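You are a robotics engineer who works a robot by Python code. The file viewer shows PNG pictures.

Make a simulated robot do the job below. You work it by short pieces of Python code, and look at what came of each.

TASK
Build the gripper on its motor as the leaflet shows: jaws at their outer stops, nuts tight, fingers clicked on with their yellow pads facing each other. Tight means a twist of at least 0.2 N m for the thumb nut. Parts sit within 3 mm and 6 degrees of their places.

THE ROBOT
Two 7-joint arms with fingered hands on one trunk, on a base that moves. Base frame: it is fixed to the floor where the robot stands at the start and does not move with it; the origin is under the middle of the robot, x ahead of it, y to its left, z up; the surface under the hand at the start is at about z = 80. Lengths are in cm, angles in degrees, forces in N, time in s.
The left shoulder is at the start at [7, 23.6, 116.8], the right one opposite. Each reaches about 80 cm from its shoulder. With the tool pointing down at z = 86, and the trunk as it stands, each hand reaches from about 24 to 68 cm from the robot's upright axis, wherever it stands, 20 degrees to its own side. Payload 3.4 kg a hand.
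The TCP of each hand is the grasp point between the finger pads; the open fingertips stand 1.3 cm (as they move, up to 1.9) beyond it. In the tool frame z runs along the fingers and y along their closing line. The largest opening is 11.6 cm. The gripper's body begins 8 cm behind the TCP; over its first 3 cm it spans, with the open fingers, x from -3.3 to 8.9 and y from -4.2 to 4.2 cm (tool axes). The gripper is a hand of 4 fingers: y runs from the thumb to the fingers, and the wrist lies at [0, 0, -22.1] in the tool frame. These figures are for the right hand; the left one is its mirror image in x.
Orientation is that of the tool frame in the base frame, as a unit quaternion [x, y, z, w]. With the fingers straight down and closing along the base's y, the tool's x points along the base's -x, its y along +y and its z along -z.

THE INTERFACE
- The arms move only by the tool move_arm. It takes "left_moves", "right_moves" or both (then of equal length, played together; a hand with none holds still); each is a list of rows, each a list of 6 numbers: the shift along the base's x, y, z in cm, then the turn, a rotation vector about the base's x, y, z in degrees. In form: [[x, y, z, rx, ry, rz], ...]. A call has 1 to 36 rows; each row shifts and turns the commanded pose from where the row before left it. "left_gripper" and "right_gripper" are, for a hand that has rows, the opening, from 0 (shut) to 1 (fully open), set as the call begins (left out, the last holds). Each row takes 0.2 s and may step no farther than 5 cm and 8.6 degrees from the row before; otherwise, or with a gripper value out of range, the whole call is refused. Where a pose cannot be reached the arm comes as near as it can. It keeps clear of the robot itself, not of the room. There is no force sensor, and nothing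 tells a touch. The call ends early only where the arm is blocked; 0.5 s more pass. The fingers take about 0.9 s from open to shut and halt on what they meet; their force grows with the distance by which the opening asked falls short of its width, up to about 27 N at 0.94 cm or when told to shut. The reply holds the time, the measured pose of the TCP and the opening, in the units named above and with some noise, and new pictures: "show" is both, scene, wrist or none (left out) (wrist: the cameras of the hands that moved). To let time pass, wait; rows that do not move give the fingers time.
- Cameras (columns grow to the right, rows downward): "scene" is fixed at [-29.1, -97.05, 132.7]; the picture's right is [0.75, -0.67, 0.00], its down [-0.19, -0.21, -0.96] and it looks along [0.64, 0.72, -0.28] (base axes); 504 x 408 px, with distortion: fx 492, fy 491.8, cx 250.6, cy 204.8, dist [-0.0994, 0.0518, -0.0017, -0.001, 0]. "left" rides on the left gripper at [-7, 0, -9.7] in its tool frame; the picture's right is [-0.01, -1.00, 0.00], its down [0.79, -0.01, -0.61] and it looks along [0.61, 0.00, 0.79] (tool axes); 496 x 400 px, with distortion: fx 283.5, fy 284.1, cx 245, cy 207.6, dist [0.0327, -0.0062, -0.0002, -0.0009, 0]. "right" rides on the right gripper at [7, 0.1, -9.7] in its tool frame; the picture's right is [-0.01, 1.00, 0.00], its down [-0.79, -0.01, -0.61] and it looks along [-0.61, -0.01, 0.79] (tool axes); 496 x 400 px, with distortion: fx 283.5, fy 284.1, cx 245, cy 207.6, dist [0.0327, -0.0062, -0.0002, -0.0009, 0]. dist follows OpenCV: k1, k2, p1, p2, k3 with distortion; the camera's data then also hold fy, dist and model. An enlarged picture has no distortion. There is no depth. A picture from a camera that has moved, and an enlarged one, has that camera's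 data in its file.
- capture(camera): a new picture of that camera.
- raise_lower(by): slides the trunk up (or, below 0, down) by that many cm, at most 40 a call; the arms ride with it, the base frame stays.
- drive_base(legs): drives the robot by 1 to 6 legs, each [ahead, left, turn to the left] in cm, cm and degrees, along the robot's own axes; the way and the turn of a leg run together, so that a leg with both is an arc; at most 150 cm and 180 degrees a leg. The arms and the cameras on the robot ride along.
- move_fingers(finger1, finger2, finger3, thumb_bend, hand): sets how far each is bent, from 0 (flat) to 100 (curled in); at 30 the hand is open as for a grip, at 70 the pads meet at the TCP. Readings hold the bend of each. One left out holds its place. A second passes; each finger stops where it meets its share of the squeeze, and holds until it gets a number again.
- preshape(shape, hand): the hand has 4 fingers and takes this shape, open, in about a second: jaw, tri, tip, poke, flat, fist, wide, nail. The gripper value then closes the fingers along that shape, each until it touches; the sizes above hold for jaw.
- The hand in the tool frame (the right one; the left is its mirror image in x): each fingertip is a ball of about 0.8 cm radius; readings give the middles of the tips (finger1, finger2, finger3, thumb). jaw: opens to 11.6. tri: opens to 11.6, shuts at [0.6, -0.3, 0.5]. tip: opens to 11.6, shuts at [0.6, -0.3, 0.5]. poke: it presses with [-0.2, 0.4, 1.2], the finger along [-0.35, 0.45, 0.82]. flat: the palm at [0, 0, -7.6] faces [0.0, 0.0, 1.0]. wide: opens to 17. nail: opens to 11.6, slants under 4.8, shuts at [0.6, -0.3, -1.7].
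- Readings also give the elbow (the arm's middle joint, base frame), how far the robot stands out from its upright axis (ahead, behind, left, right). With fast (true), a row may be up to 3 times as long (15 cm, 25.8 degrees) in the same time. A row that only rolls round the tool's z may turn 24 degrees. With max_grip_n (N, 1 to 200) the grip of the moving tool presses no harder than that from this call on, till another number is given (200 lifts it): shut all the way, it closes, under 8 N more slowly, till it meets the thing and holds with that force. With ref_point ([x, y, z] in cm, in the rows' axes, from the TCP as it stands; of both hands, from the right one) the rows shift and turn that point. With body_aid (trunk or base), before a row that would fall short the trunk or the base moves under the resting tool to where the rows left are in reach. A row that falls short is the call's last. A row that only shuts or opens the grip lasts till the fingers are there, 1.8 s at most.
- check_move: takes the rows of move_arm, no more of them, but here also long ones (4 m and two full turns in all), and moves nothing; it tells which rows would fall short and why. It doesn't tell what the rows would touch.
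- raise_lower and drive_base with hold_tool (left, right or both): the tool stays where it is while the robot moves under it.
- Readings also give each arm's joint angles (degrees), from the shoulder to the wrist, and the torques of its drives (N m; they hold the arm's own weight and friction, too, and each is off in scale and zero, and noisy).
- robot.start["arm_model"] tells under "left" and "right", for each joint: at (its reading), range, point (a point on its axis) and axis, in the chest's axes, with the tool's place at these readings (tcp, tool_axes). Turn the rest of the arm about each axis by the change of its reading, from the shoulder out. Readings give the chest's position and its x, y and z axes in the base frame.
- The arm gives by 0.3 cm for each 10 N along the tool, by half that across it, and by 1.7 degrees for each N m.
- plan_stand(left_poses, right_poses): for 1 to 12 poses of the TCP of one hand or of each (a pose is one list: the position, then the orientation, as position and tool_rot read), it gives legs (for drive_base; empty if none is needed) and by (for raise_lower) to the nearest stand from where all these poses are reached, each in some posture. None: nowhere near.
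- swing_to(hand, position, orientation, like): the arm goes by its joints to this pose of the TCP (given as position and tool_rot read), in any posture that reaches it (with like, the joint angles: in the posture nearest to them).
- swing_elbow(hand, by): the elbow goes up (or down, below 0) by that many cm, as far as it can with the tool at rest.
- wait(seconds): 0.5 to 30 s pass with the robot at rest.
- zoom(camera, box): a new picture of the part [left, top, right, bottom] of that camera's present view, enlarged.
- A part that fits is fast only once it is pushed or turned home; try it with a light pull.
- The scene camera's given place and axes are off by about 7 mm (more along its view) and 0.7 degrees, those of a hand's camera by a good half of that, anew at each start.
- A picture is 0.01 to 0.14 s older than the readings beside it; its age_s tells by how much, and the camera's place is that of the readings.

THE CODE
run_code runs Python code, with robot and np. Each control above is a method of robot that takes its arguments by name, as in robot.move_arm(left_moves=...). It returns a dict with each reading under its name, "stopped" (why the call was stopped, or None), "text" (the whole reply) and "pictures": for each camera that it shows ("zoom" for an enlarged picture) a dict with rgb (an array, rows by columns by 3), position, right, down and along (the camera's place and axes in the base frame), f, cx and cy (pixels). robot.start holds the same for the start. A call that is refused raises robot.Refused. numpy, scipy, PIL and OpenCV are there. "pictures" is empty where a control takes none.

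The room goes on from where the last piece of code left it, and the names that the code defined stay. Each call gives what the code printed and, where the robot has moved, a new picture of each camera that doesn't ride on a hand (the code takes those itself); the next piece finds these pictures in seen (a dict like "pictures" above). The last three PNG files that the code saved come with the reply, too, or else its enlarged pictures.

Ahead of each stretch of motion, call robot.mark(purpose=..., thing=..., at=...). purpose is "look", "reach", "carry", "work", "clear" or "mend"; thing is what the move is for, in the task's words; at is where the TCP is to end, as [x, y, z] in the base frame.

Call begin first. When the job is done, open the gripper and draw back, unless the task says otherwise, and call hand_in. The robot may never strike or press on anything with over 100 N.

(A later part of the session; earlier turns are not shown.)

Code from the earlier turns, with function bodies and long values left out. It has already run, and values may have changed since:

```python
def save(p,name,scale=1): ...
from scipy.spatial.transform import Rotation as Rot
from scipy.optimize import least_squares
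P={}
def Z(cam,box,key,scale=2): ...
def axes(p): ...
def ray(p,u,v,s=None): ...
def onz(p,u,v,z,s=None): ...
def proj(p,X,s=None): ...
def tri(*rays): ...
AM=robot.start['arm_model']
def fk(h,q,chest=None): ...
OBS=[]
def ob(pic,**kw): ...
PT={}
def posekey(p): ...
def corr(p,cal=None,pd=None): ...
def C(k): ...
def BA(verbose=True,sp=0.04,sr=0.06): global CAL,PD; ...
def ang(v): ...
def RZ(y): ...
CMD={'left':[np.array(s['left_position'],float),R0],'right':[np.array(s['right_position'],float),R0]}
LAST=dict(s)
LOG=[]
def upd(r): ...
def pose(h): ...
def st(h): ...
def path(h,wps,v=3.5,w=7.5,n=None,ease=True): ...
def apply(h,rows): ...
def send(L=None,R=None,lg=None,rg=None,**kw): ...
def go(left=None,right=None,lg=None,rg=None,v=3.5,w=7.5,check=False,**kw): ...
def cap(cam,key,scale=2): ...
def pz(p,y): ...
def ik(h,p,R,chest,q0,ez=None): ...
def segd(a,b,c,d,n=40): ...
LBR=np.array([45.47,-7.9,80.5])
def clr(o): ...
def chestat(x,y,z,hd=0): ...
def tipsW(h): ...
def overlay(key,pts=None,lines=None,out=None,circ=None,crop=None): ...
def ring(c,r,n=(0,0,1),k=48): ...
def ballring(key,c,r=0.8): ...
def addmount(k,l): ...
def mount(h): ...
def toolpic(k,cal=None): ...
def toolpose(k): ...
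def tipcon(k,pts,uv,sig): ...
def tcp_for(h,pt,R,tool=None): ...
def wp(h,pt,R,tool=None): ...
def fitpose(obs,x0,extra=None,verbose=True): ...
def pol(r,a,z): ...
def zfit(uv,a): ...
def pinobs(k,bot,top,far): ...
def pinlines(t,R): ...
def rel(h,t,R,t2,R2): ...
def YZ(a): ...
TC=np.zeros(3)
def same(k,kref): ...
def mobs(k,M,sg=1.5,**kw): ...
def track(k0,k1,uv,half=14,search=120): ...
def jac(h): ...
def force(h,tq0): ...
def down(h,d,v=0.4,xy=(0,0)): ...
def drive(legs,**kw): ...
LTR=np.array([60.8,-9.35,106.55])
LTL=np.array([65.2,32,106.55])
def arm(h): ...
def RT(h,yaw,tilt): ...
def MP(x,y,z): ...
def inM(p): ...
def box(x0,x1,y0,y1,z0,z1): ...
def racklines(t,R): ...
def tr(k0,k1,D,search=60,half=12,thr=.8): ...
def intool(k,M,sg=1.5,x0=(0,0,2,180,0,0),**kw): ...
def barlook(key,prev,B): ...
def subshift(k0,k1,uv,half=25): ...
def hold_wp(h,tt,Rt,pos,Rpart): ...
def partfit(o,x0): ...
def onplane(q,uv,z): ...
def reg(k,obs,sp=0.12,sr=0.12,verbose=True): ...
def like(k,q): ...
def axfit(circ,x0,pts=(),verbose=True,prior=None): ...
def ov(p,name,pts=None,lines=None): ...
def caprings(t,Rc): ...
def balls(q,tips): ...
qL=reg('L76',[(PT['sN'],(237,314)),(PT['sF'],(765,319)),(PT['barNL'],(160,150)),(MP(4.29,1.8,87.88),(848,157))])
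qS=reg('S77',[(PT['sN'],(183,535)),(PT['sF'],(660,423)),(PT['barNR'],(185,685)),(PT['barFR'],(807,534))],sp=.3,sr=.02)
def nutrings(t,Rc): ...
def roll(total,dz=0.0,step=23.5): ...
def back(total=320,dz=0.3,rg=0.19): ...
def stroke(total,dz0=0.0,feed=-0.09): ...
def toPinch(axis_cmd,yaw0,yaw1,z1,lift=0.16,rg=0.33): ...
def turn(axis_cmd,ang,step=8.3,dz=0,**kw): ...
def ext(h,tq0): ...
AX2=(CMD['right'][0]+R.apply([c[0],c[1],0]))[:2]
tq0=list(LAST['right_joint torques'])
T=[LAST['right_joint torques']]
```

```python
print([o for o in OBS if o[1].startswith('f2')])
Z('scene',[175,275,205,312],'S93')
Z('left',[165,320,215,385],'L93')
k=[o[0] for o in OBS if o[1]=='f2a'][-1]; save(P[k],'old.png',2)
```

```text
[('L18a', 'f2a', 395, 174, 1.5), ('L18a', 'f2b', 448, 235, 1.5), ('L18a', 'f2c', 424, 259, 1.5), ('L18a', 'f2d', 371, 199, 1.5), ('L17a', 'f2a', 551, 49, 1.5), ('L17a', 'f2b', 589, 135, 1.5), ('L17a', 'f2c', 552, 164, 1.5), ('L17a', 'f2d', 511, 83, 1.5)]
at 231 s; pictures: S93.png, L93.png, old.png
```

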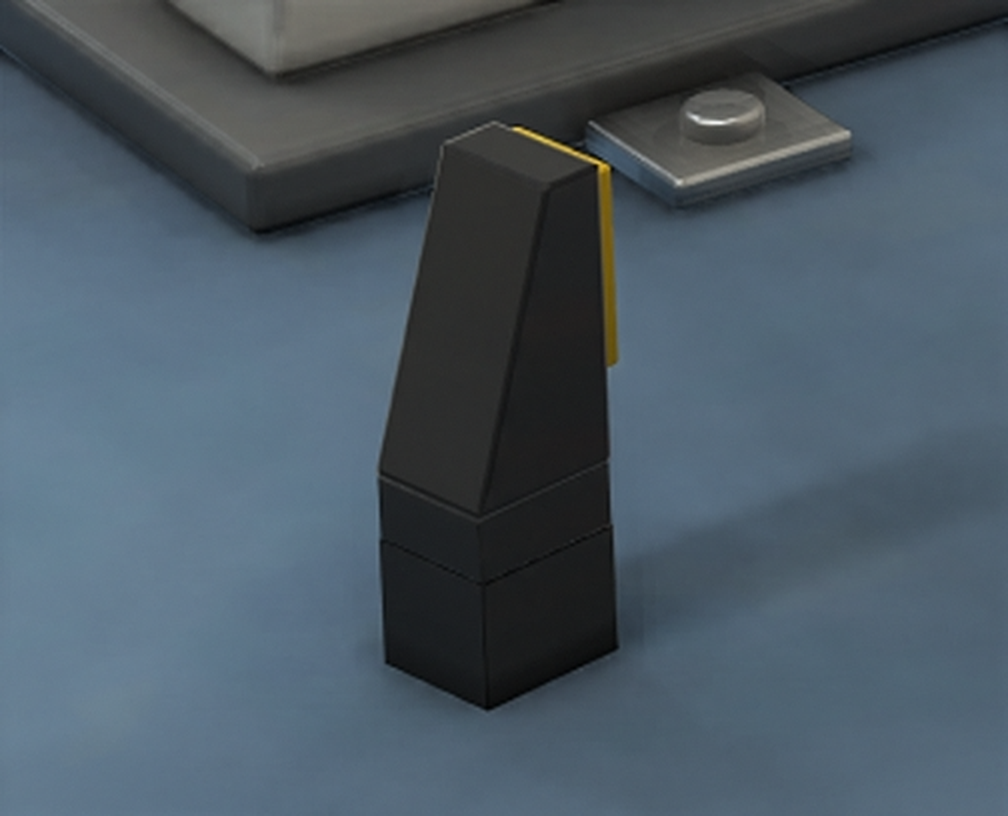

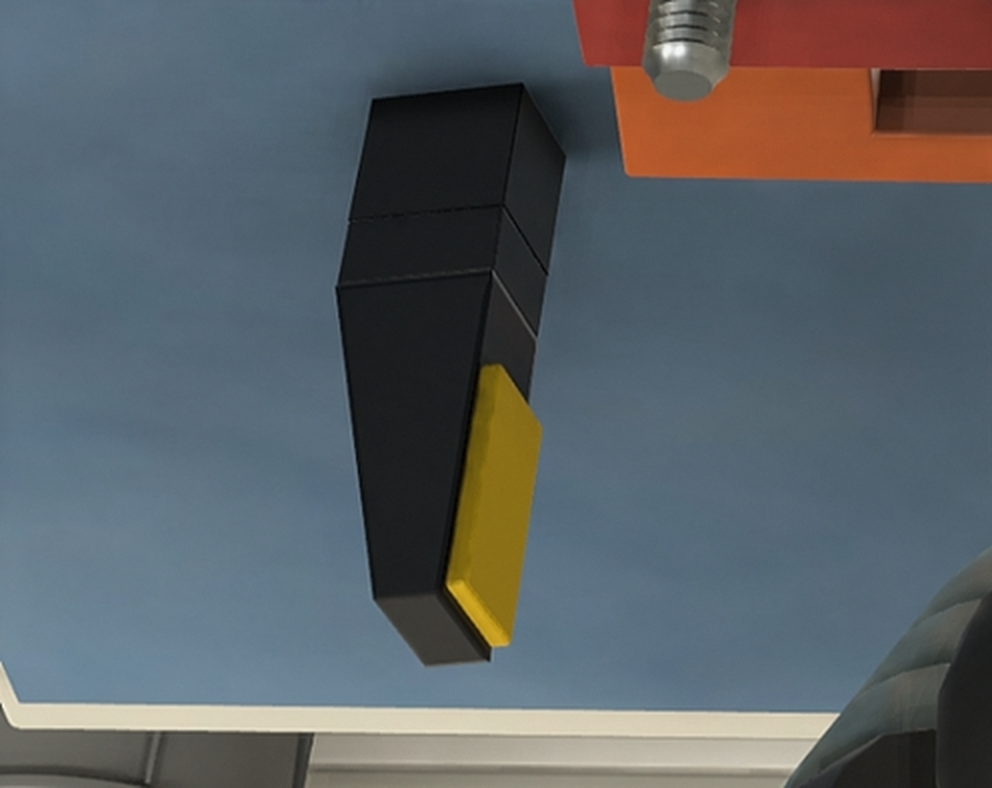

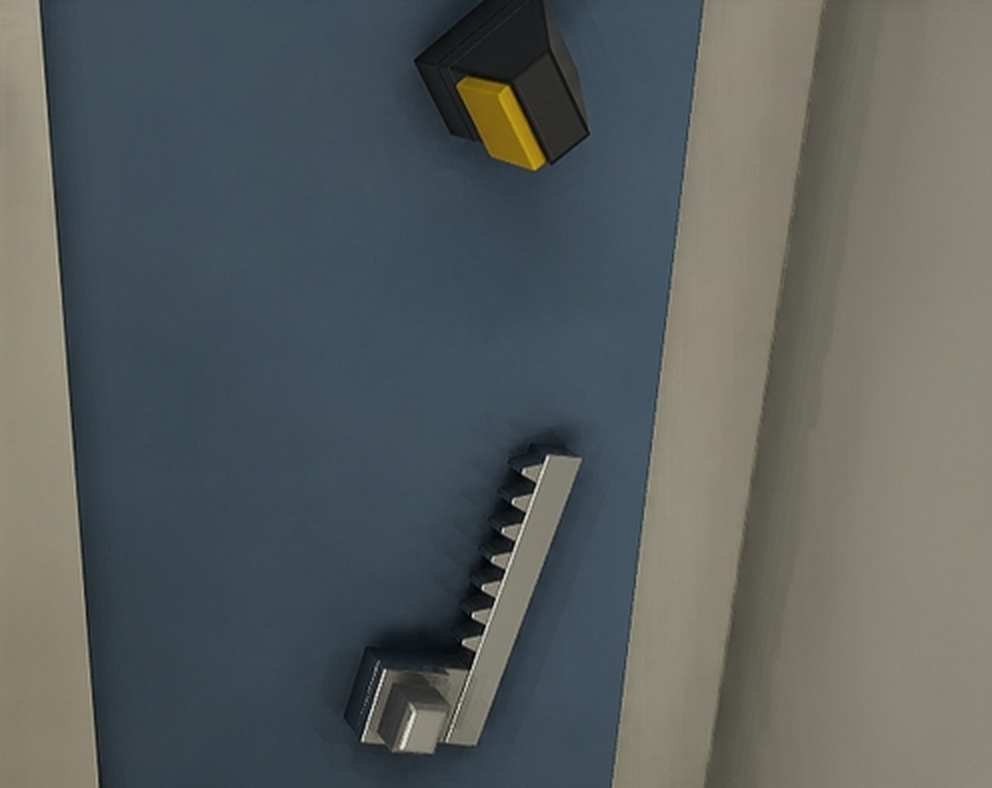

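```python
def FM_(d):
    a,b,h1,h2,H,tt=d; M={}
    for lv,z in (('b',0),('s',h1),('m',h2)):
        for nx,sx in (('B',-1),('F',1)):
            for ny,sy in (('L',1),('R',-1)): M[lv+nx+ny]=np.array([sx*a/2,sy*b/2,z])
    for nx,x in (('B',a/2-tt),('F',a/2)):
        for ny,sy in (('L',1),('R',-1)): M['t'+nx+ny]=np.array([x,sy*b/2,H])
    return M
qS3=like('S93',qS); qL3=like('L93',qL)
oS=dict(bBL=(386,661),bBR=(488,710),bFR=(617,648),sBL=(381,540),sBR=(484,584),sFR=(611,524),mBL=(379,473),mBR=(481,517),mFR=(609,460),tBL=(444,146),tBR=(550,187),tFR=(600,165),tFL=(495,122))
oL=dict(bBL=(373,99),bFL=(522,83),bFR=(566,156),sBL=(349,219),sFL=(502,204),sFR=(548,274),mBL=(337,287),mFL=(492,270),mFR=(537,338),tBL=(374,598),tFL=(441,594),tBR=(426,666),tFR=(491,661))
def f(x):
    M=FM_(x[4:10]); R=YZ(x[3]); r=[]
    for p_,o_,sh in ((qS3,oS,x[10:12]),(qL3,oL,x[12:14])):
        for n,uv in o_.items(): r+=list(proj(p_,x[:3]+R.apply(M[n]))[0]+sh-np.array(uv))
    return np.array(r+list(x[10:14]/5)+[(x[2]-79.93)*30])
S=least_squares(f,[28.3,-12.1,79.93,6,1.8,1.6,1.4,2.1,5.6,.7,0,0,0,0]); print(S.x,np.sqrt(np.mean(S.fun**2)))
FM=FM_(S.x[4:10]); F1=(S.x[:3].copy(),S.x[3])
top=np.array([PT[k] for k in ['f2a','f2b','f2c','f2d']]); e=(top[0]-top[1]+top[3]-top[2])/2; print('f2 width dir',np.degrees(np.arctan2(e[1],e[0])),np.linalg.norm(e),top.mean(0))
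print(LTR,LTL,LBR)
print([ (l['t'],l['robot x, y, heading'],l['left_position'],l['left_elbow'],l['left_joint angles'],l['chest position']) for l in LOG if 'robot x, y, heading' in l and l['robot x, y, heading'][0]>20])
```

```text
[ 28.179 -11.948  79.945   6.575   1.814   1.608   1.435   2.194   5.574   0.708   1.8     4.713  -5.069  -0.377] 0.9598805272154315
f2 width dir 113.18425153185197 1.5888412531821383 [75.696 20.152 85.486]
[ 60.8   -9.35 106.55] [ 65.2   32.   106.55] [45.47 -7.9  80.5 ]
[(50.5, [23.73, 8.35, -4.0], [74.18, 22.43, 111.47], [55.41, 46.0, 126.95], [81.2, 42.1, -71.2, 96.8, -95.3, 103.4, 35.1], [23.87, 7.93, 129.31]), (53.6, [23.73, 8.35, -4.0], [73.0, 13.24, 98.22], [57.04, 39.71, 121.33], [70.5, 28.2, -80.3, 90.2, -107.3, 89.9, 40.9], [23.99, 7.94, 129.31]), (55.2, [23.73, 8.35, -4.0], [73.0, 13.23, 98.23], [57.04, 39.71, 121.33], [70.5, 28.2, -80.3, 90.2, -107.3, 89.9, 40.9], [23.99, 7.92, 129.31]), (57.0, [23.73, 8.35, -4.0], [73.0, 13.23, 98.22], [57.04, 39.71, 121.33], [70.5, 28.1, -80.3, 90.2, -107.3, 89.9, 40.9], [23.99, 7.92, 129.31]), (58.5, [23.73, 8.35, -4.0], [73.0, 13.21, 98.22], [57.04, 39.71, 121.33], [70.4, 28.1, -80.4, 90.1, -107.4, 89.7, 40.9], [24.11, 7.87, 129.33]), (60.6, [23.73, 8.35, -4.0], [73.06, 13.33, 98.21], [57.04, 39.71, 121.33], [70.4, 28.1, -80.4, 90.0, -107.4, 89.7, 40.8], [24.08, 7.82, 129.33]), (62.1, [23.73, 8.35, -4.0], [73.06, 13.43, 98.22], [58.89, 37.81, 132.39], [100.2, 23.6, -118.6, 90.1, -79.9, 65.6, 41.9], [23.99, 7.83, 129.27]), (64.7, [23.73, 8.35, -4.0], [72.78, 6.46, 87.56], [59.41, 32.37, 124.48], [82.7, 11.7, -117.6, 69.8, -77.6, 54.1, 35.5], [23.99, 7.78, 129.28]), (66.2, [23.73, 8.35, -4.0], [72.87, 6.62, 83.21], [58.72, 30.89, 121.77], [76.5, 8.9, -118.2, 61.9, -78.2, 51.6, 31.6], [23.98, 7.78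, 129.28]), (68.0, [23.73, 8.35, -4.0], [72.87, 6.63, 83.19], [58.92, 31.13, 121.65], [76.5, 8.9, -118.3, 62.0, -78.3, 51.5, 31.6], [23.99, 7.78, 129.28]), (72.0, [23.73, 8.35, -4.0], [71.61, 16.48, 113.57], [54.3, 45.1, 137.57], [113.4, 40.5, -108.4, 99.9, -66.3, 77.0, 46.6], [23.95, 7.98, 129.39])]
at 231 s; pictures: none, as the robot has not moved
```

```python
chB=(np.array([23.99,7.85,129.3]),YZ(-4).as_matrix().T)
f2top=top.mean(0); dpad=YZ(203.2).apply([1,0,0]); f2base=np.array([*(f2top-0.55*dpad)[:2],79.92])
pin2=f2base+0.36*dpad+[0,0,5.57-1.1]; print(pin2)
RL=RT('left',203.2,12); print(RL.apply([0,0,-1]),RL.apply([-1,0,0]))
tl=tcp_for('left',pin2,RL); print(tl)
for ez in (112,116,120,124,128):
    q,o,e=ik('left',tl,RL,chB,np.array([76,9,-118,62,-78,52,-60.]),ez); print('L',q.round(0),o[3].round(1),o[5].round(1),round(e,2),round(clr(o),1))
for ez in (108,112,116,120,124,128):
    q,o,e=ik('right',np.array([71.5,-1.15,82.3]),RZ(84),chB,np.array([60,30,-100,80,70,-60,-110.]),ez); print('R',q.round(0),o[3].round(1),o[5].round(1),round(e,2),round(clr(o),1))
qS1=like('S71',qS)
o,d=ray(qS1,775,617); g0=o+d*(80.2-o[2])/d[2]; print('gusset foot',g0)
o,d=ray(qS1,722,400); n_=YZ(-6).apply([0,1,0]); print('gusset up',o+d*((g0-o)@n_)/(d@n_))
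```

```text
[75.87  20.227 84.39 ]
[-0.191 -0.082  0.978] [-0.899 -0.385 -0.208]
[77.483 20.918 85.274]
L [  93.   18. -139.   81.  -96.   43. -172.] [ 59.3  35.8 128.5] [ 72.5  18.9 106.8] 0.24 7.2
L [  93.   17. -141.   81.  -95.   42. -172.] [ 59.4  35.5 128.8] [ 72.5  19.  106.8] 0.23 7.3
L [  94.   16. -142.   81.  -93.   41. -172.] [ 59.5  35.1 129.1] [ 72.5  19.  106.8] 0.22 7.4
L [  95.   15. -144.   81.  -92.   40. -172.] [ 59.5  34.7 129.4] [ 72.5  19.  106.8] 0.22 7.4
L [  96.   15. -145.   81.  -91.   39. -172.] [ 59.6  34.4 129.7] [ 72.5  19.  106.8] 0.22 7.5
R [  36.    7.  -51.   66.   32.  -87. -136.] [ 46.6 -18.4 108.4] [ 71.5  -1.1 104.5] 0.0 0.5
R [  49.   13.  -74.   66.   52.  -79. -127.] [ 49.8 -21.2 112.1] [ 71.5  -1.1 104.5] 0.0 1.9
R [  61.   14.  -93.   66.   68.  -70. -121.] [ 52.4 -21.9 116. ] [ 71.5  -1.1 104.5] 0.0 3.9
R [  72.   12. -112.   66.   83.  -60. -119.] [ 54.4 -21.  119.9] [ 71.5  -1.1 104.5] 0.0 5.6
R [  82.    6. -130.   66.  101.  -49. -119.] [ 55.8 -18.7 123.8] [ 71.5  -1.1 104.5] 0.0 6.8
R [  90.   -3. -147.   66.  122.  -40. -124.] [ 56.4 -15.3 126.8] [ 71.5  -1.2 104.5] 0.0 7.3
gusset foot [64.303 -1.25  80.2  ]
gusset up [61.087 -0.912 91.85 ]
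at 231 s; pictures: none, as the robot has not moved
```

```python
import copy
rg0=copy.deepcopy(AM['left']['range']); AM['left']['range'][6]=[-400,400]
def chest(x,y,hd,z=129.3): return (np.array([x+0.25,y-0.45,z]),YZ(hd).as_matrix().T)
for (x,y,hd,z) in [(23.73,8.35,-4,129.3),(23.73,8.35,-4,135),(23.73,8.35,-14,129.3),(23.73,8.35,6,129.3),(23.73,14,-4,129.3)]:
    print(x,y,hd,z)
    for ez in (116,121,126,131):
        q,o,e=ik('left',tl,RL,chest(x,y,hd,z),np.array([76,9,-118,62,-78,52,170.]),ez); 
        q2,o2,e2=ik('right',np.array([71.5,-1.15,82.3]),RZ(84),chest(x,y,hd,z),np.array([60,30,-100,80,70,-60,-110.]),ez)
        print('  L',q.round(0),o[3].round(0),round(e,2),round(clr(o),1),' R',q2.round(0),round(e2,2),round(clr(o2),1))
AM['left']['range']=rg0
```

```text
23.73 8.35 -4 129.3
  L [  57.   31.  -84.   79. -128.   72.  171.] [ 54.  41. 116.] 0.0 4.1  R [  61.   15.  -93.   66.   68.  -70. -121.] 0.0 3.9
  L [  72.   30. -106.   79. -115.   62.  178.] [ 57.  40. 121.] 0.0 6.0  R [  75.   11. -116.   66.   87.  -57. -118.] 0.0 5.9
  L [  86.   23. -128.   79. -101.   50.  182.] [ 59.  38. 126.] 0.0 7.3  R [  87.    1. -140.   66.  112.  -44. -121.] 0.0 7.1
  L [  96.   13. -147.   79.  -84.   37.  183.] [ 60.  34. 130.] 0.0 8.1  R [  90.   -2. -147.   66.  122.  -40. -124.] 0.01 7.3
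23.73 8.35 -4 135
  L [  42.   23.  -66.   68. -143.   71.  161.] [ 51.  38. 116.] 0.0 3.8  R [  45.    7.  -72.   52.   48.  -71. -133.] 0.0 3.0
  L [  58.   26.  -93.   68. -125.   62.  171.] [ 55.  39. 121.] 0.0 5.7  R [  61.    7. -105.   52.   76.  -58. -126.] 0.0 5.3
  L [  73.   21. -120.   68. -108.   50.  179.] [ 58.  37. 126.] 0.0 7.2  R [  74.   -1. -137.   52.  109.  -44. -126.] 0.0 6.7
  L [  86.   10. -147.   68.  -85.   35.  181.] [ 59.  32. 131.] 0.0 8.1  R [  77.   -5. -147.   52.  121.  -40. -129.] 0.01 7.0
23.73 8.35 -14 129.3
  L [  49.   46.  -76.   91. -131.   74.  176.] [ 56.  43. 116.] 0.0 4.4  R [  61.   -4.  -94.   47.   69.  -69. -132.] 0.0 2.9
  L [  68.   47. -101.   91. -120.   64.  183.] [ 59.  42. 121.] 0.0 6.4  R [  75.   -8. -124.   47.  101.  -56. -131.] 0.0 4.8
  L [  86.   41. -126.   91. -110.   53.  189.] [ 61.  40. 126.] 0.0 7.8  R [  83.  -16. -147.   47.  129.  -47. -136.] 0.01 5.6
  L [  98.   30. -147.   91.  -99.   39.  194.] [ 63.  35. 131.] 0.0 8.5  R [  83.  -16. -147.   47.  129.  -47. -136.] 0.03 5.6
23.73 8.35 6 129.3
  L [  61.   14.  -87.   64. -126.   71.  163.] [ 51.  38. 116.] 0.0 3.8  R [  58.   31.  -90.   80.   64.  -70. -114.] 0.0 5.0
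  L [  74.   12. -110.   64. -108.   60.  169.] [ 54.  38. 121.] 0.0 5.5  R [  73.   28. -112.   80.   78.  -58. -110.] 0.0 6.9
  L [  87.    4. -134.   64.  -85.   46.  171.] [ 55.  35. 126.] 0.0 6.8  R [  87.   20. -134.   80.   95.  -45. -109.] 0.0 8.1
  L [  92.   -3. -147.   64.  -71.   39.  169.] [ 56.  32. 128.] 0.01 7.2  R [  93.   12. -147.   80.  109.  -36. -112.] 0.01 8.4
23.73 14 -4 129.3
  L [  60.   21.  -87.   73. -127.   73.  175.] [ 56.  42. 116.] 0.0 4.3  R [  59.   24.  -91.   72.   66.  -70. -126.] 0.0 3.4
  L [  74.   20. -109.   73. -112.   63.  181.] [ 58.  41. 121.] 0.0 6.2  R [  74.   21. -114.   72.   84.  -58. -122.] 0.0 5.6
  L [  87.   12. -130.   73.  -95.   50.  185.] [ 59.  39. 126.] 0.0 7.5  R [  87.   12. -137.   72.  105.  -44. -123.] 0.0 7.0
  L [  95.    3. -147.   73.  -78.   39.  184.] [ 60.  35. 129.] 0.0 8.0  R [  91.    6. -147.   72.  117.  -38. -127.] 0.01 7.3
at 231 s; pictures: none, as the robot has not moved
```

```python
c=CMD['right'][0]; y0=-134
wr=[(c+[0,0,1.2],RZ(y0)),(c+[0.2,-0.1,4],RZ(y0+14)),(np.array([44,0,103.]),RZ(-70)),(np.array([52,-1.5,111.3]),RZ(-20)),(np.array([59.5,-2,112.]),RZ(17))]
cl=CMD['left'][0]
wl=[(np.array([42,20,98.]),RZ(56)),(np.array([47,21,106.]),RZ(16)),(np.array([55,21.5,111.5]),RZ(-30)),(np.array([63,21.5,112.]),RZ(-66.8))]
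tt_=go(left=wl,right=wr,check=True,v=3.5,w=8)
```

```text
21 rows: every row is in reach
left fingertips at the last pose, as now bent (base frame): [[67.0, 20.9, 111.4], [65.5, 24.4, 111.4], [58.7, 21.5, 111.5], [60.2, 18.1, 111.4]]
right fingertips at the last pose, as now bent (base frame): [[57.3, -1.0, 111.7], [61.3, -1.3, 111.7], [61.6, -2.2, 111.7], [58.4, -4.3, 111.8]]
at 231 s; pictures: scene
```

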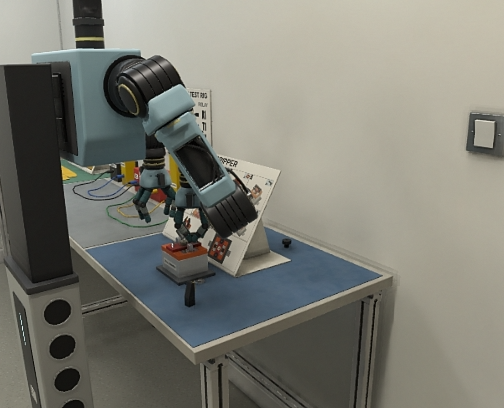

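```python
robot.mark(purpose='clear',thing='thumb nut',at=[40,2.4,94])
send(R=[[0,0,0.12,0,0,0],[0,0,0.2,0,0,0],[0,0,0.5,0,0,0],[0,0,1.0,0,0,0]],rg=0.28)
Z('scene',[165,218,210,256],'S94')
robot.mark(purpose='reach',thing='second thumb nut and far finger',at=[71.5,-1.15,82.3])
go(left=wl,right=wr[1:],lg=0.3,v=3.5,w=8,max_grip_n=200)
st('left'); st('right')
if pose('left')[0][2]>111.3 and pose('right')[0][2]>111.3:
    drive([[11,1.3,0]]); st('left'); st('right'); arm('left'); arm('right')
    cap('left','L95'); cap('right','R95')
```

```text
NOTE ["right joints allow a turn about the tool's z of: [60.0, -320.0]"]
NOTE ["left joints allow a turn about the tool's z of: [70.0, -280.0]", "right joints allow a turn about the tool's z of: [210.0, -120.0]"]
left t 237.6 pos [ 62.77  21.43 111.9 ] rpy [ -0.222   0.129 -66.586] cmd [ 63.   21.5 112. ] w 3.49 
  q [111.5, 41.5, -108.4, 97.6, -74.6, 84.4, -100.0] tq [11.82, -0.4, 5.34, -1.98, -0.19, -0.08, 0.22] elbow [43.68, 45.18, 136.48] 
  tips [[-1.87, 2.47, 0.34], [1.9, 2.57, 0.4], [1.96, -2.66, 0.51], [-1.75, -2.42, 0.45]] bend [59.0, 58.0, 58.0, 58.0]
right t 237.6 pos [ 59.43  -2.26 112.31] rpy [-0.567  0.085 17.021] cmd [ 59.5  -2.  112. ] w 3.27 
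  q [88.2, 25.5, -78.5, 93.4, 88.5, -101.1, -43.4] tq [13.35, 1.34, 4.88, 0.59, -0.07, 0.02, -0.11] elbow [43.11, -27.66, 129.0] 
  tips [[1.87, 2.36, 0.54], [-1.92, 2.4, 0.49], [-1.84, -2.38, 0.5], [1.86, -2.32, 0.51]] bend [59.0, 59.0, 59.0, 59.0]
[12.88  7.82 -3.9 ] [23.95  8.24 -4.  ] ['stands out: [55.9, 26.3, 46.9, 39.5]']
left t 239.4 pos [ 74.19  21.93 111.64] rpy [ -0.317   0.066 -66.586] cmd [ 74.094  21.833 112.   ] w 3.49 
  q [111.3, 41.3, -108.4, 97.3, -74.6, 84.3, -100.0] tq [11.97, -0.22, 6.1, -1.79, -0.12, 0.01, 0.2] elbow [54.88, 45.65, 136.46] 
  tips [[-1.87, 2.47, 0.34], [1.9, 2.57, 0.4], [1.96, -2.66, 0.51], [-1.75, -2.42, 0.45]] bend [59.0, 58.0, 58.0, 58.0]
right t 239.4 pos [ 70.79  -1.66 112.21] rpy [-0.097  0.13  16.908] cmd [ 70.553  -1.661 112.   ] w 3.27 
  q [88.1, 25.6, -78.4, 93.4, 88.6, -100.9, -43.5] tq [14.31, 0.86, 6.2, 0.97, -0.01, -0.11, -0.12] elbow [54.5, -27.0, 129.09] 
  tips [[1.87, 2.36, 0.54], [-1.92, 2.4, 0.49], [-1.84, -2.38, 0.5], [1.86, -2.32, 0.51]] bend [59.0, 59.0, 59.0, 59.0]
left leaflet clearance 28.2 elbow [ 55.2  45.8 136.2] wrist [ 74.2  22.  133.8]
right leaflet clearance 25.5 elbow [ 54.7 -26.9 128.8] wrist [ 70.7  -1.6 134.4]
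at 239 s; pictures: scene, S94.png, L95.png, R95.png
```

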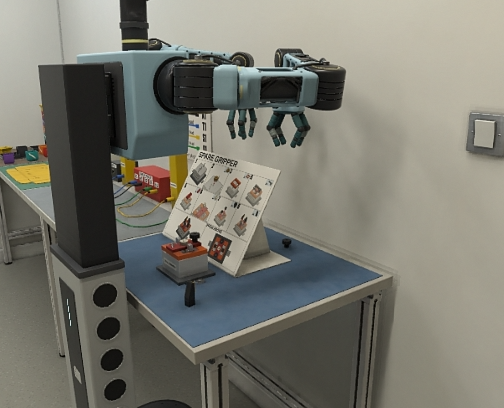

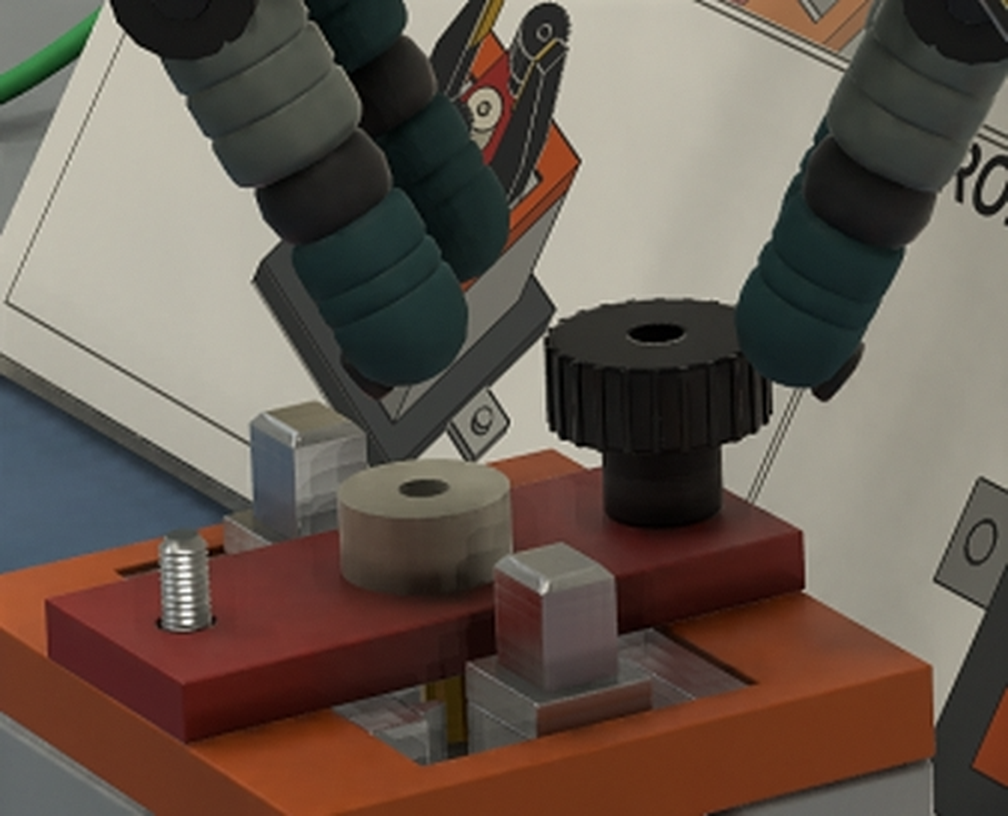

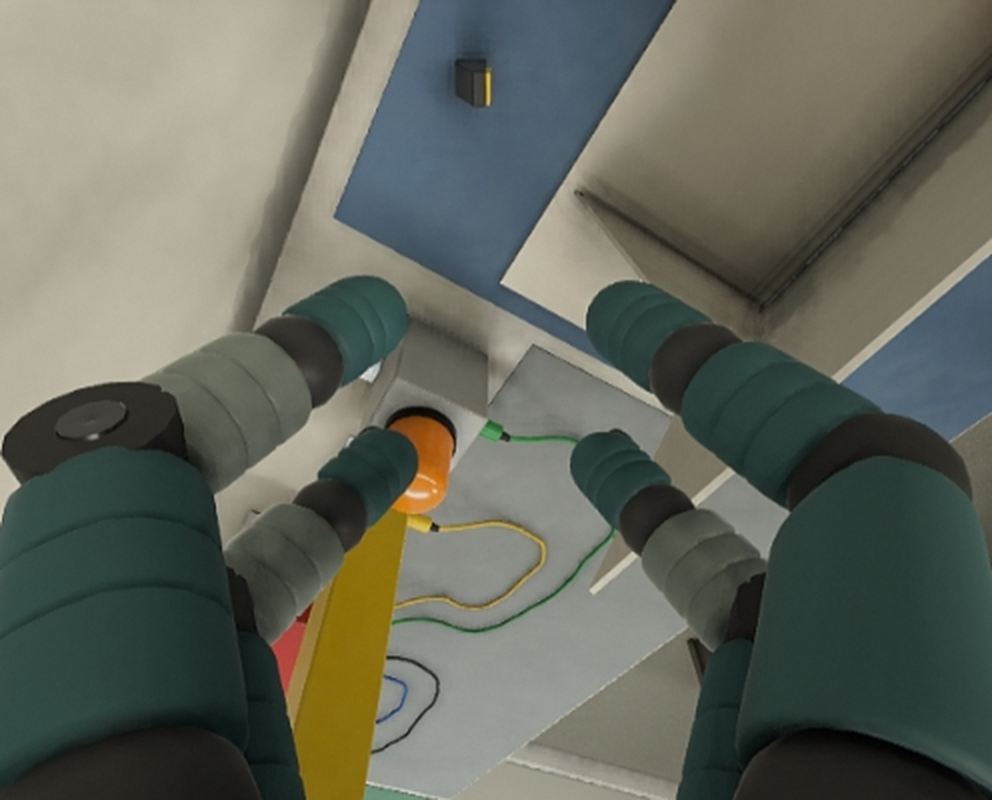

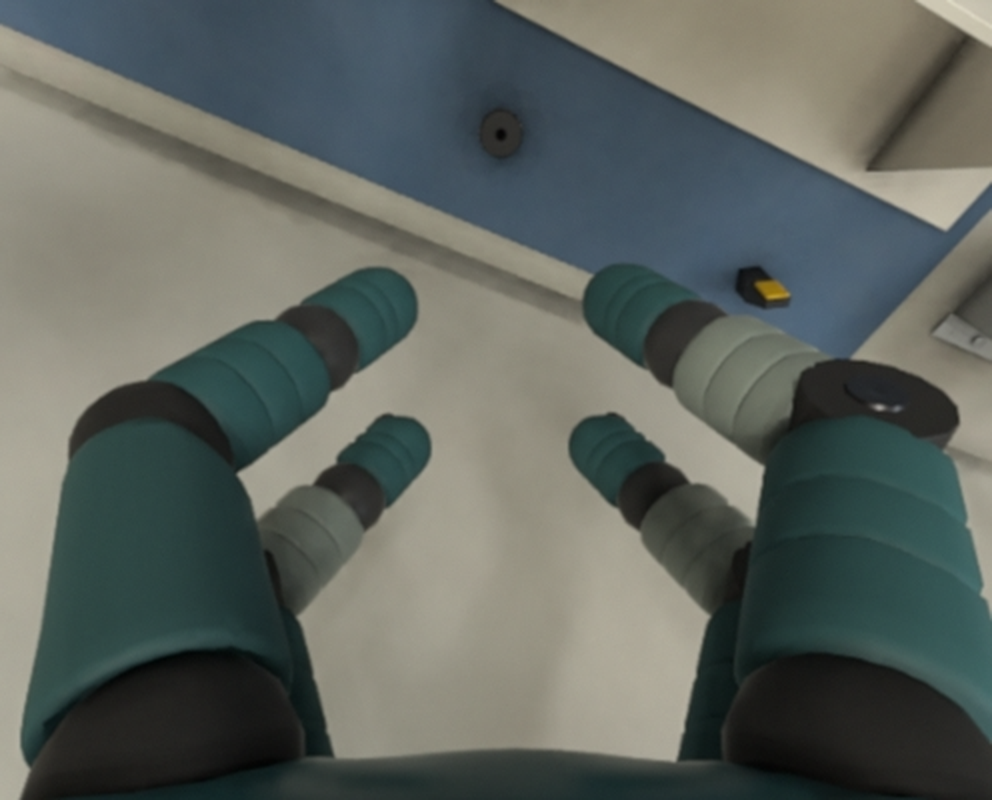

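```python
pL=C('L95'); pR=C('R95')
print('nut',onz(pR,501,134,82.23))
print('table edge',onz(pL,370,0,79.8),onz(pL,255,330,79.8),onz(pR,0,62,79.8),onz(pR,580,291,79.8))
Z('left',[215,20,265,65],'L96')
ov(C('L96'),'a',[f2base+YZ(203.2).apply(v) for v in FM.values()])
print(proj(pL,np.array([LTR,LTL])))
```

```text
nut [71.52  -1.245 82.23 ]
table edge [83.01  19.414 79.8  ] [85.365 44.032 79.8  ] [ 77.255 -32.09   79.8  ] [80.981  8.289 79.8  ]
[[-8408918.27   7172299.569]
 [     589.314      589.61 ]]
at 239 s; pictures: L96.png, a.png
```

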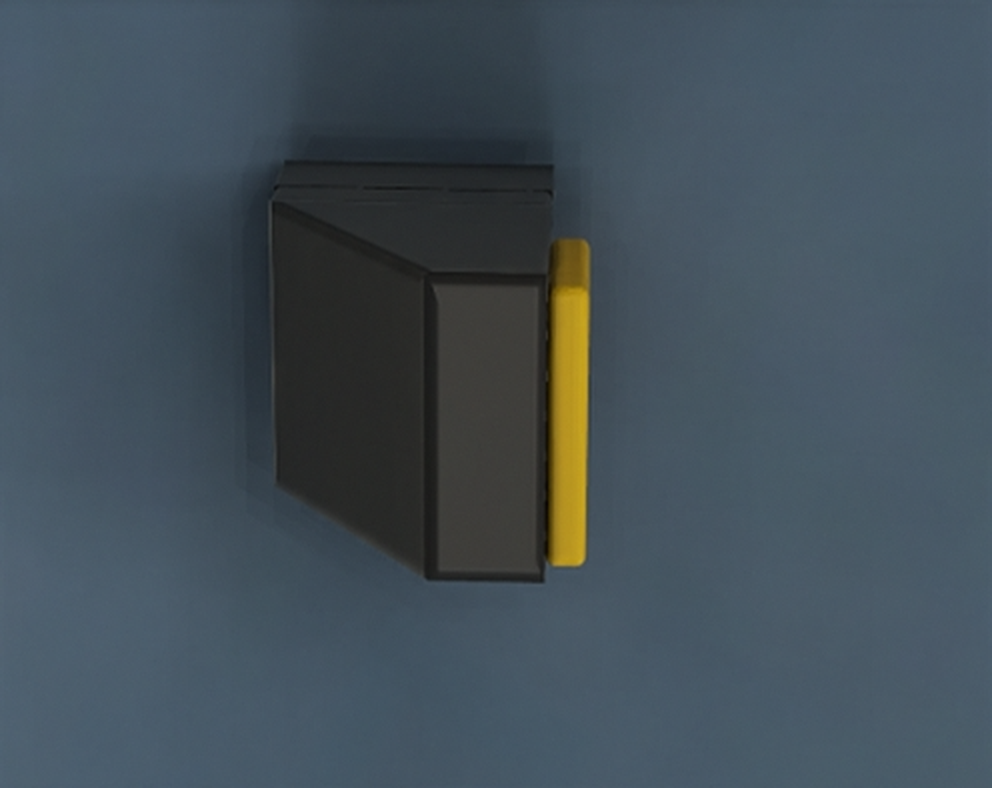

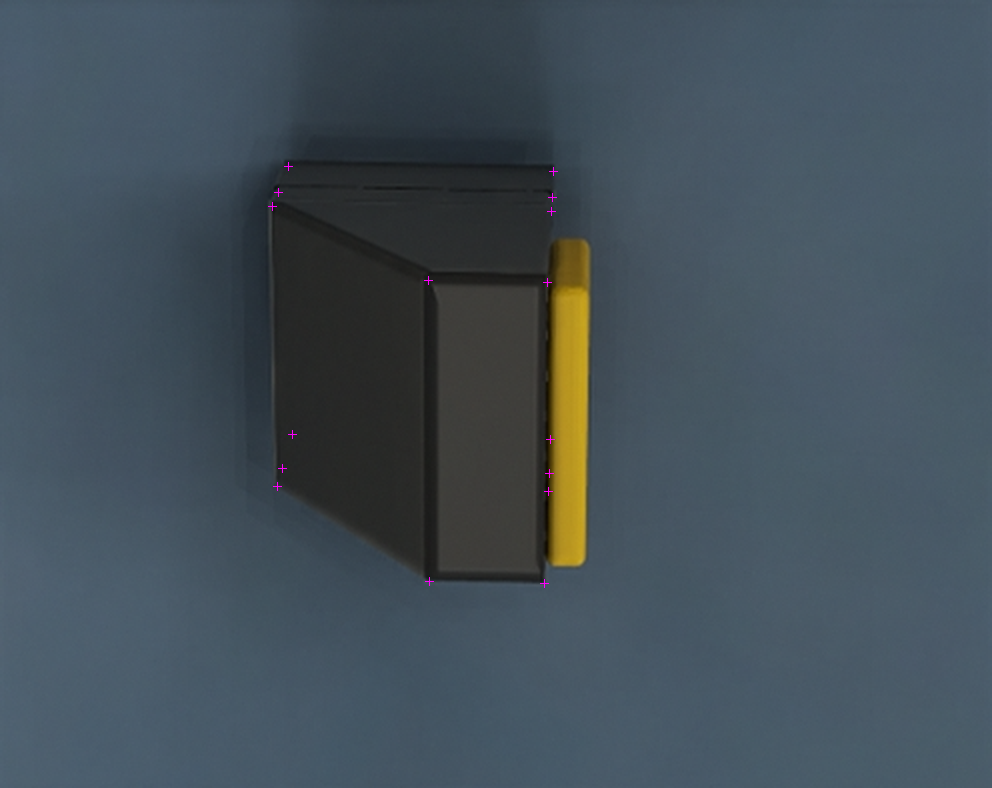

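```python
n2=np.array([71.51,-1.2,82.23])
pin2=f2base+0.48*dpad+[0,0,5.57-1.1]; RL=RZ(-66.8)
wl=[wp('left',pin2+[-0.2,0,20],RL),wp('left',pin2+[0,0,10],RL)]
wr=[wp('right',n2+[0,0,20],RZ(65),TC),wp('right',n2+[0,0,10.5],RZ(84),TC)]
tt_=go(left=wl,right=wr,check=True)
if 'every row' in tt_:
    go(left=wl,right=wr); st('left'); st('right'); arm('left'); arm('right')
    Z('scene',[180,60,340,260],'S96')
```

```text
11 rows: every row is in reach
left fingertips at the last pose, as now bent (base frame): [[78.1, 21.4, 94.6], [76.6, 24.9, 94.6], [71.9, 22.9, 94.5], [73.5, 19.5, 94.6]]
right fingertips at the last pose, as now bent (base frame): [[68.9, -2.6, 92.4], [69.3, 1.2, 92.4], [74.1, 0.7, 92.4], [73.7, -3.0, 92.4]]
NOTE ["left joints allow a turn about the tool's z of: [70.0, -280.0]", "right joints allow a turn about the tool's z of: [320.0, -60.0]"]
left t 242.9 pos [75.04 22.22 94.82] rpy [ -0.222   0.129 -66.586] cmd [75.191 22.299 95.18 ] w 3.49 
  q [93.2, 36.7, -115.9, 90.2, -87.3, 66.0, -100.3] tq [12.19, -0.28, 5.4, -0.82, -0.12, 0.02, 0.23] elbow [57.14, 43.87, 129.35] 
  tips [[-1.87, 2.47, 0.34], [1.9, 2.57, 0.4], [1.96, -2.66, 0.51], [-1.75, -2.42, 0.45]] bend [59.0, 58.0, 58.0, 58.0]
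right t 242.9 pos [71.54 -0.94 92.99] rpy [ 0.085 -0.077 84.   ] cmd [71.431 -0.895 92.751] w 3.27 
  q [72.3, 22.1, -91.8, 84.5, 74.1, -80.0, -114.1] tq [13.52, -0.11, 4.83, 1.77, -0.07, -0.04, -0.19] elbow [53.92, -25.47, 121.4] 
  tips [[1.87, 2.36, 0.54], [-1.92, 2.4, 0.49], [-1.84, -2.38, 0.5], [1.86, -2.32, 0.51]] bend [59.0, 59.0, 59.0, 59.0]
left leaflet clearance 14.5 elbow [ 57.2  43.8 129.2] wrist [ 75.   22.2 117. ]
right leaflet clearance 11.6 elbow [ 54.  -25.3 121.1] wrist [ 71.4  -0.9 115.1]
at 243 s; pictures: scene, S96.png
```

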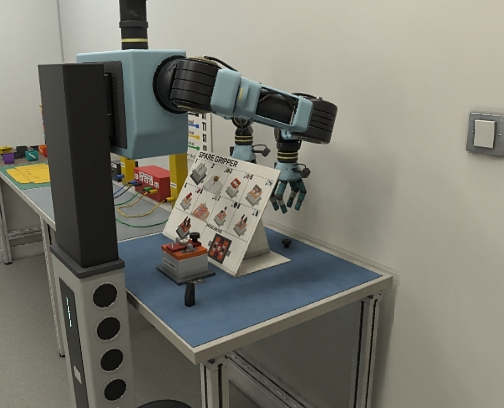

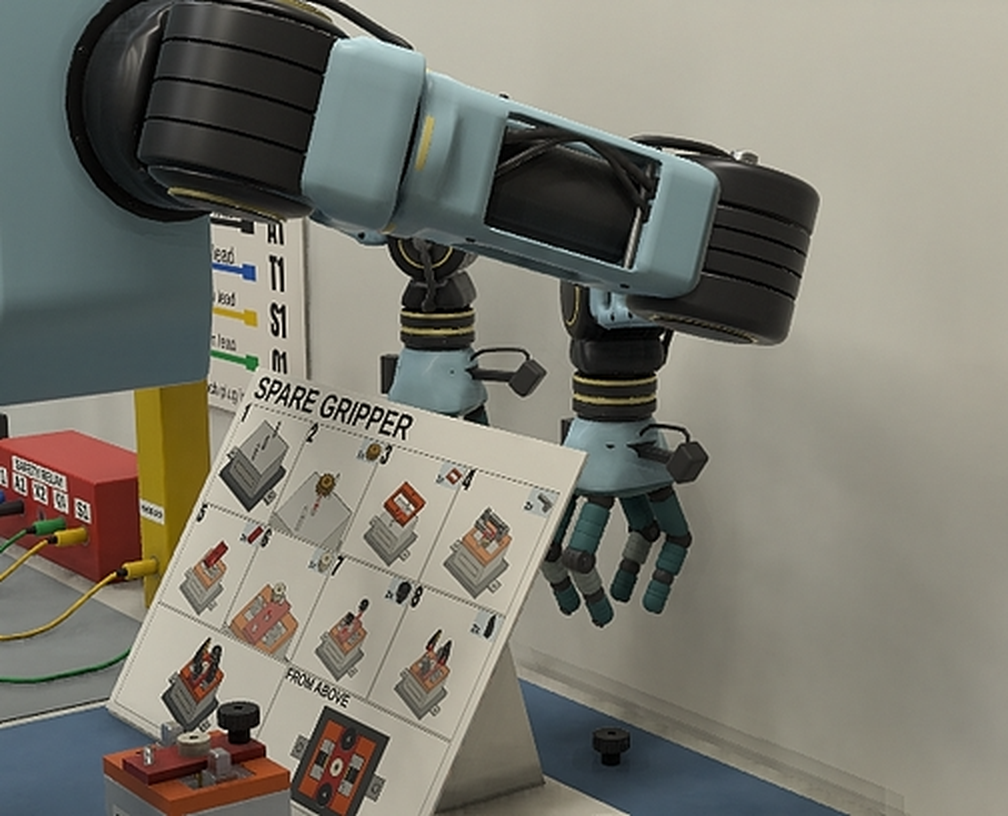

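```python
upd(robot.swing_elbow(hand='right',by=9)); st('right'); arm('right')
if LAST['right_joint angles'][2]<-120:
    wl=[(CMD['left'][0]+[0,-0.2,-7.0],RL)]; wr=[(CMD['right'][0]+[-0.03,-0.1,-7.9],RZ(84))]
    go(left=wl,right=wr,v=2.5); st('left'); st('right'); arm('left'); arm('right')
    Z('right',[160,120,340,290],'R97'); addmount('R97',LAST); Z('left',[160,50,340,240],'L97'); addmount('L97',LAST); Z('scene',[220,130,320,260],'S97')
```

```text
right t 244.1 pos [71.54 -0.9  92.99] rpy [-0.077 -0.085 84.   ] cmd [71.431 -0.895 92.751] w 3.27 
  q [95.0, 15.3, -122.5, 84.4, 98.6, -59.5, -112.7] tq [14.51, 0.25, 4.18, -0.87, 0.02, 0.03, -0.1] elbow [55.74, -22.82, 130.13] 
  tips [[1.87, 2.36, 0.54], [-1.92, 2.4, 0.49], [-1.84, -2.38, 0.5], [1.86, -2.32, 0.51]] bend [59.0, 59.0, 59.0, 59.0]
right leaflet clearance 12.9 elbow [ 56.1 -22.7 130.1] wrist [ 71.4  -0.9 115.1]
NOTE ["left joints allow a turn about the tool's z of: [70.0, -270.0]", "right joints allow a turn about the tool's z of: [290.0, -50.0]"]
left t 245.6 pos [74.95 22.01 87.96] rpy [ -0.222   0.129 -66.586] cmd [75.191 22.099 88.18 ] w 3.49 
  q [84.7, 32.5, -117.4, 82.9, -91.0, 59.5, -100.9] tq [12.15, 0.54, 4.78, -0.57, -0.21, -0.06, 0.18] elbow [57.79, 42.03, 125.8] 
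  tips [[-1.87, 2.47, 0.34], [1.9, 2.57, 0.4], [1.96, -2.66, 0.51], [-1.75, -2.42, 0.45]] bend [59.0, 58.0, 58.0, 58.0]
right t 245.6 pos [71.69 -1.17 84.92] rpy [ 0.085 -0.077 84.   ] cmd [71.401 -0.995 84.851] w 3.27 
  q [84.4, 10.7, -125.3, 73.4, 95.3, -53.6, -115.4] tq [14.04, 0.01, 3.54, -0.01, -0.1, 0.02, -0.06] elbow [56.21, -20.91, 125.12] 
  tips [[1.87, 2.36, 0.54], [-1.92, 2.4, 0.49], [-1.84, -2.38, 0.5], [1.86, -2.32, 0.51]] bend [59.0, 59.0, 59.0, 59.0]
left leaflet clearance 9.5 elbow [ 57.8  42.1 125.6] wrist [ 74.9  22.  110.1]
right leaflet clearance 8.2 elbow [ 56.2 -20.6 124.9] wrist [ 71.6  -1.1 107.1]
at 246 s; pictures: scene, R97.png, L97.png, S97.png
```

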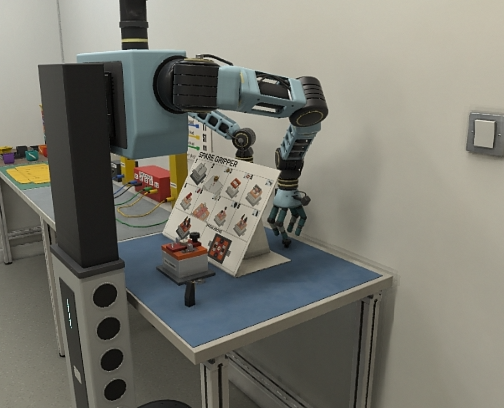

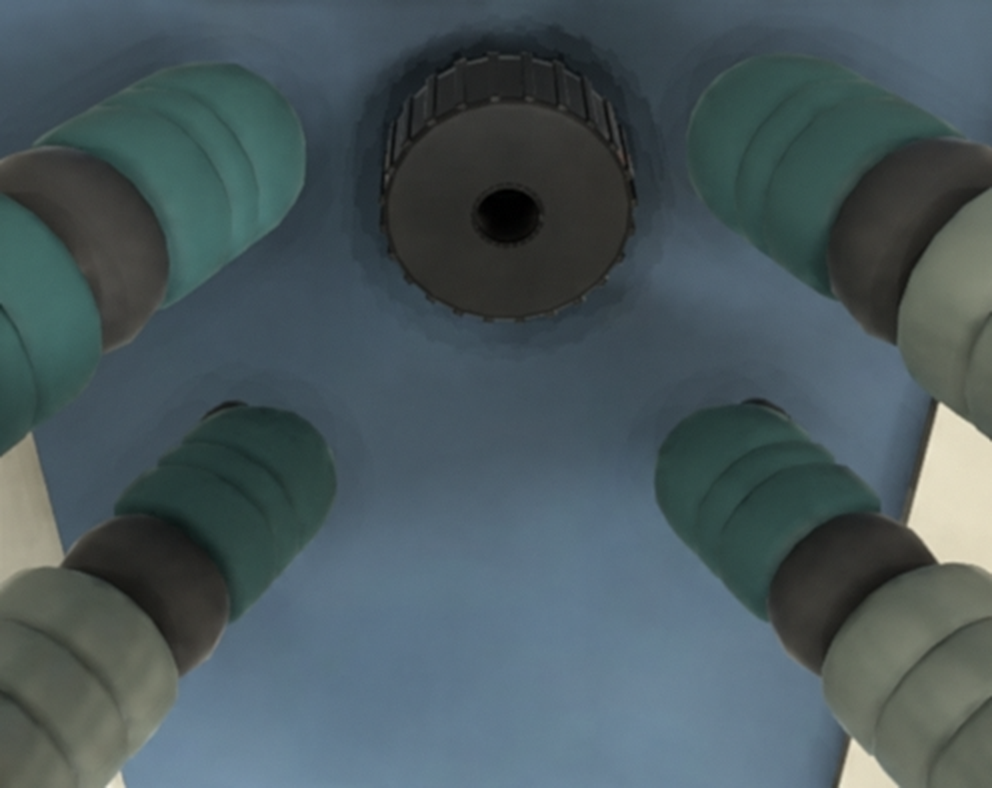

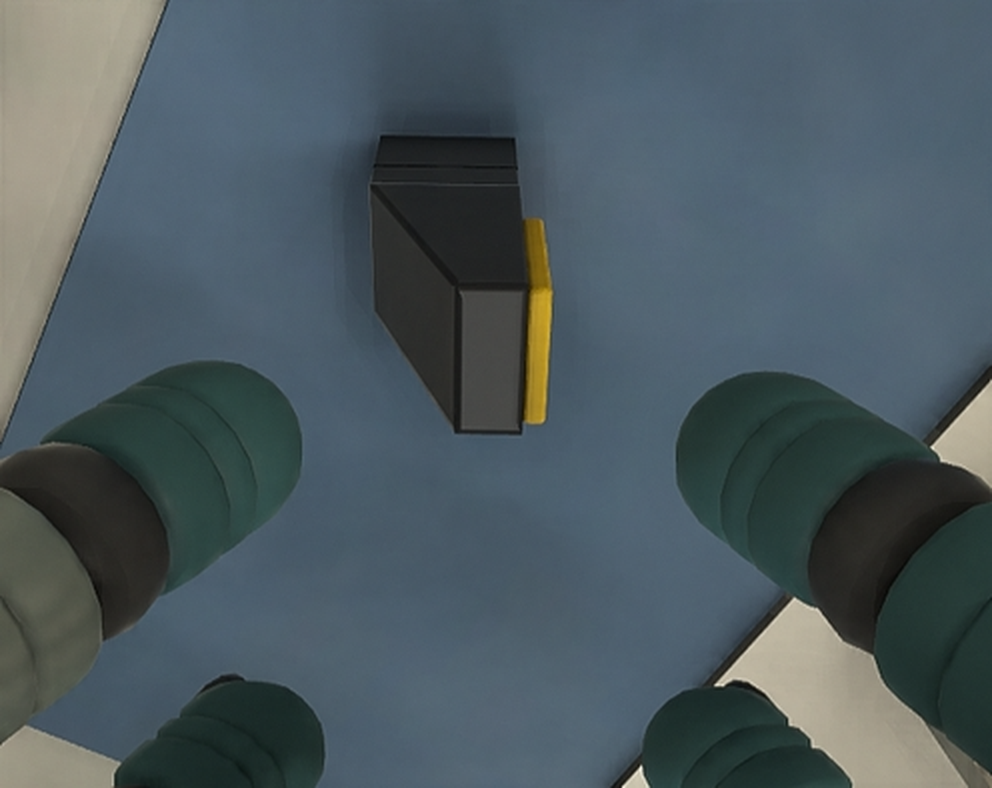

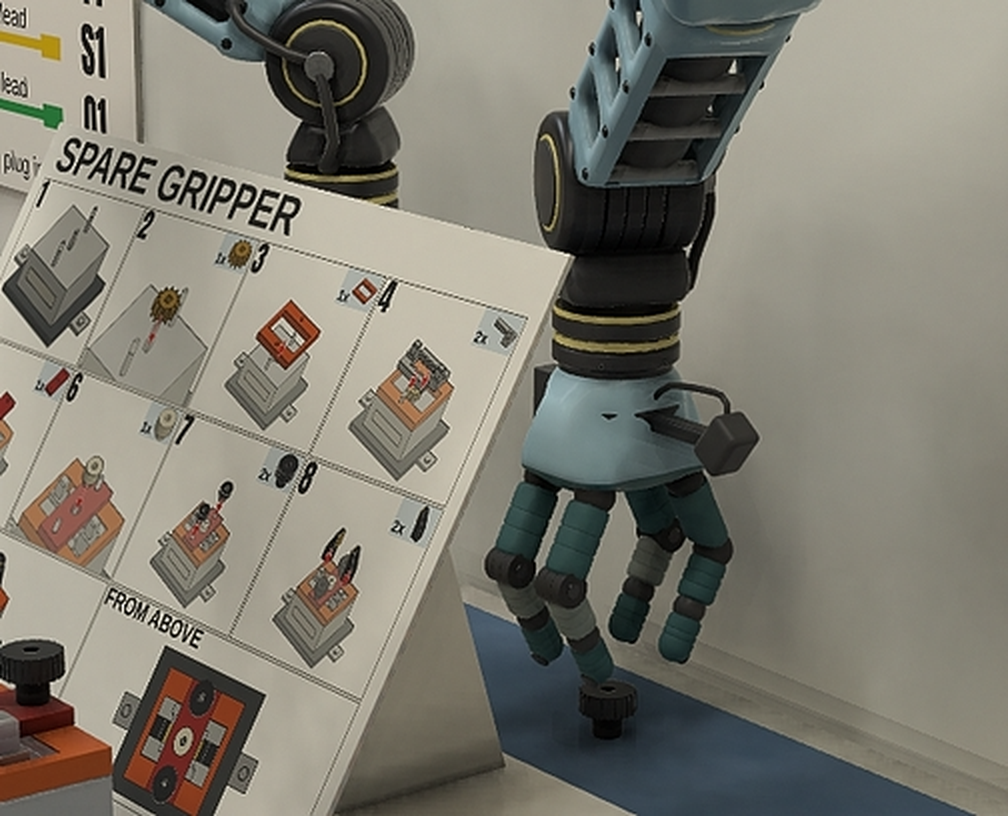

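```python
q=toolpic('R97')
for z in (2.55,2.65,2.75): print(z,onz(q,508,215,z),np.linalg.norm(onz(q,385,211,z)-onz(q,632,211,z)))
t,R=intool('L97',FM,x0=(-1.9,0.4,8,*Rot.from_matrix(np.array([[0,-1,0],[-1,0,0],[0,0,-1.]])).as_rotvec(degrees=True)),bBL=(380,136),bFL=(516,138),sBL=(375,165),sFL=(518,167),mBL=(371,182),mFL=(519,185),tBL=(454,284),tFL=(528,286),tBR=(454,433),tFR=(523,434),mBR=(374,313))
print(t,R.as_matrix().round(3),'pinch in tool',t+R.apply([0.48,0,4.47]))
p,Rt=pose('left'); print('world',p+Rt.apply(t),(Rt*R).as_euler('xyz',degrees=True))
q=toolpic('L97'); y=2.53
ov(q,'a',None,balls(q,[[1.9,y,.47],[-1.9,y,.47],[-1.9,-y,.47],[1.9,-y,.47]]))
```

```text
2.55 [0.113 0.136 2.55 ] 2.603052154267412
2.65 [0.057 0.139 2.65 ] 2.624150636396146
2.75 [0.002 0.142 2.75 ] 2.64524911852488
rms 0.56 sd [0.02  0.012 0.071 0.338 0.414 0.3  ]
[-1.973  0.508  7.816] [[-0.003 -1.    -0.003]
 [-1.     0.003  0.001]
 [-0.001  0.003 -1.   ]] pinch in tool [-1.988  0.032  3.346]
world [76.165 20.406 80.137] [  -0.308   -0.273 -156.406]
at 246 s; pictures: a.png
```

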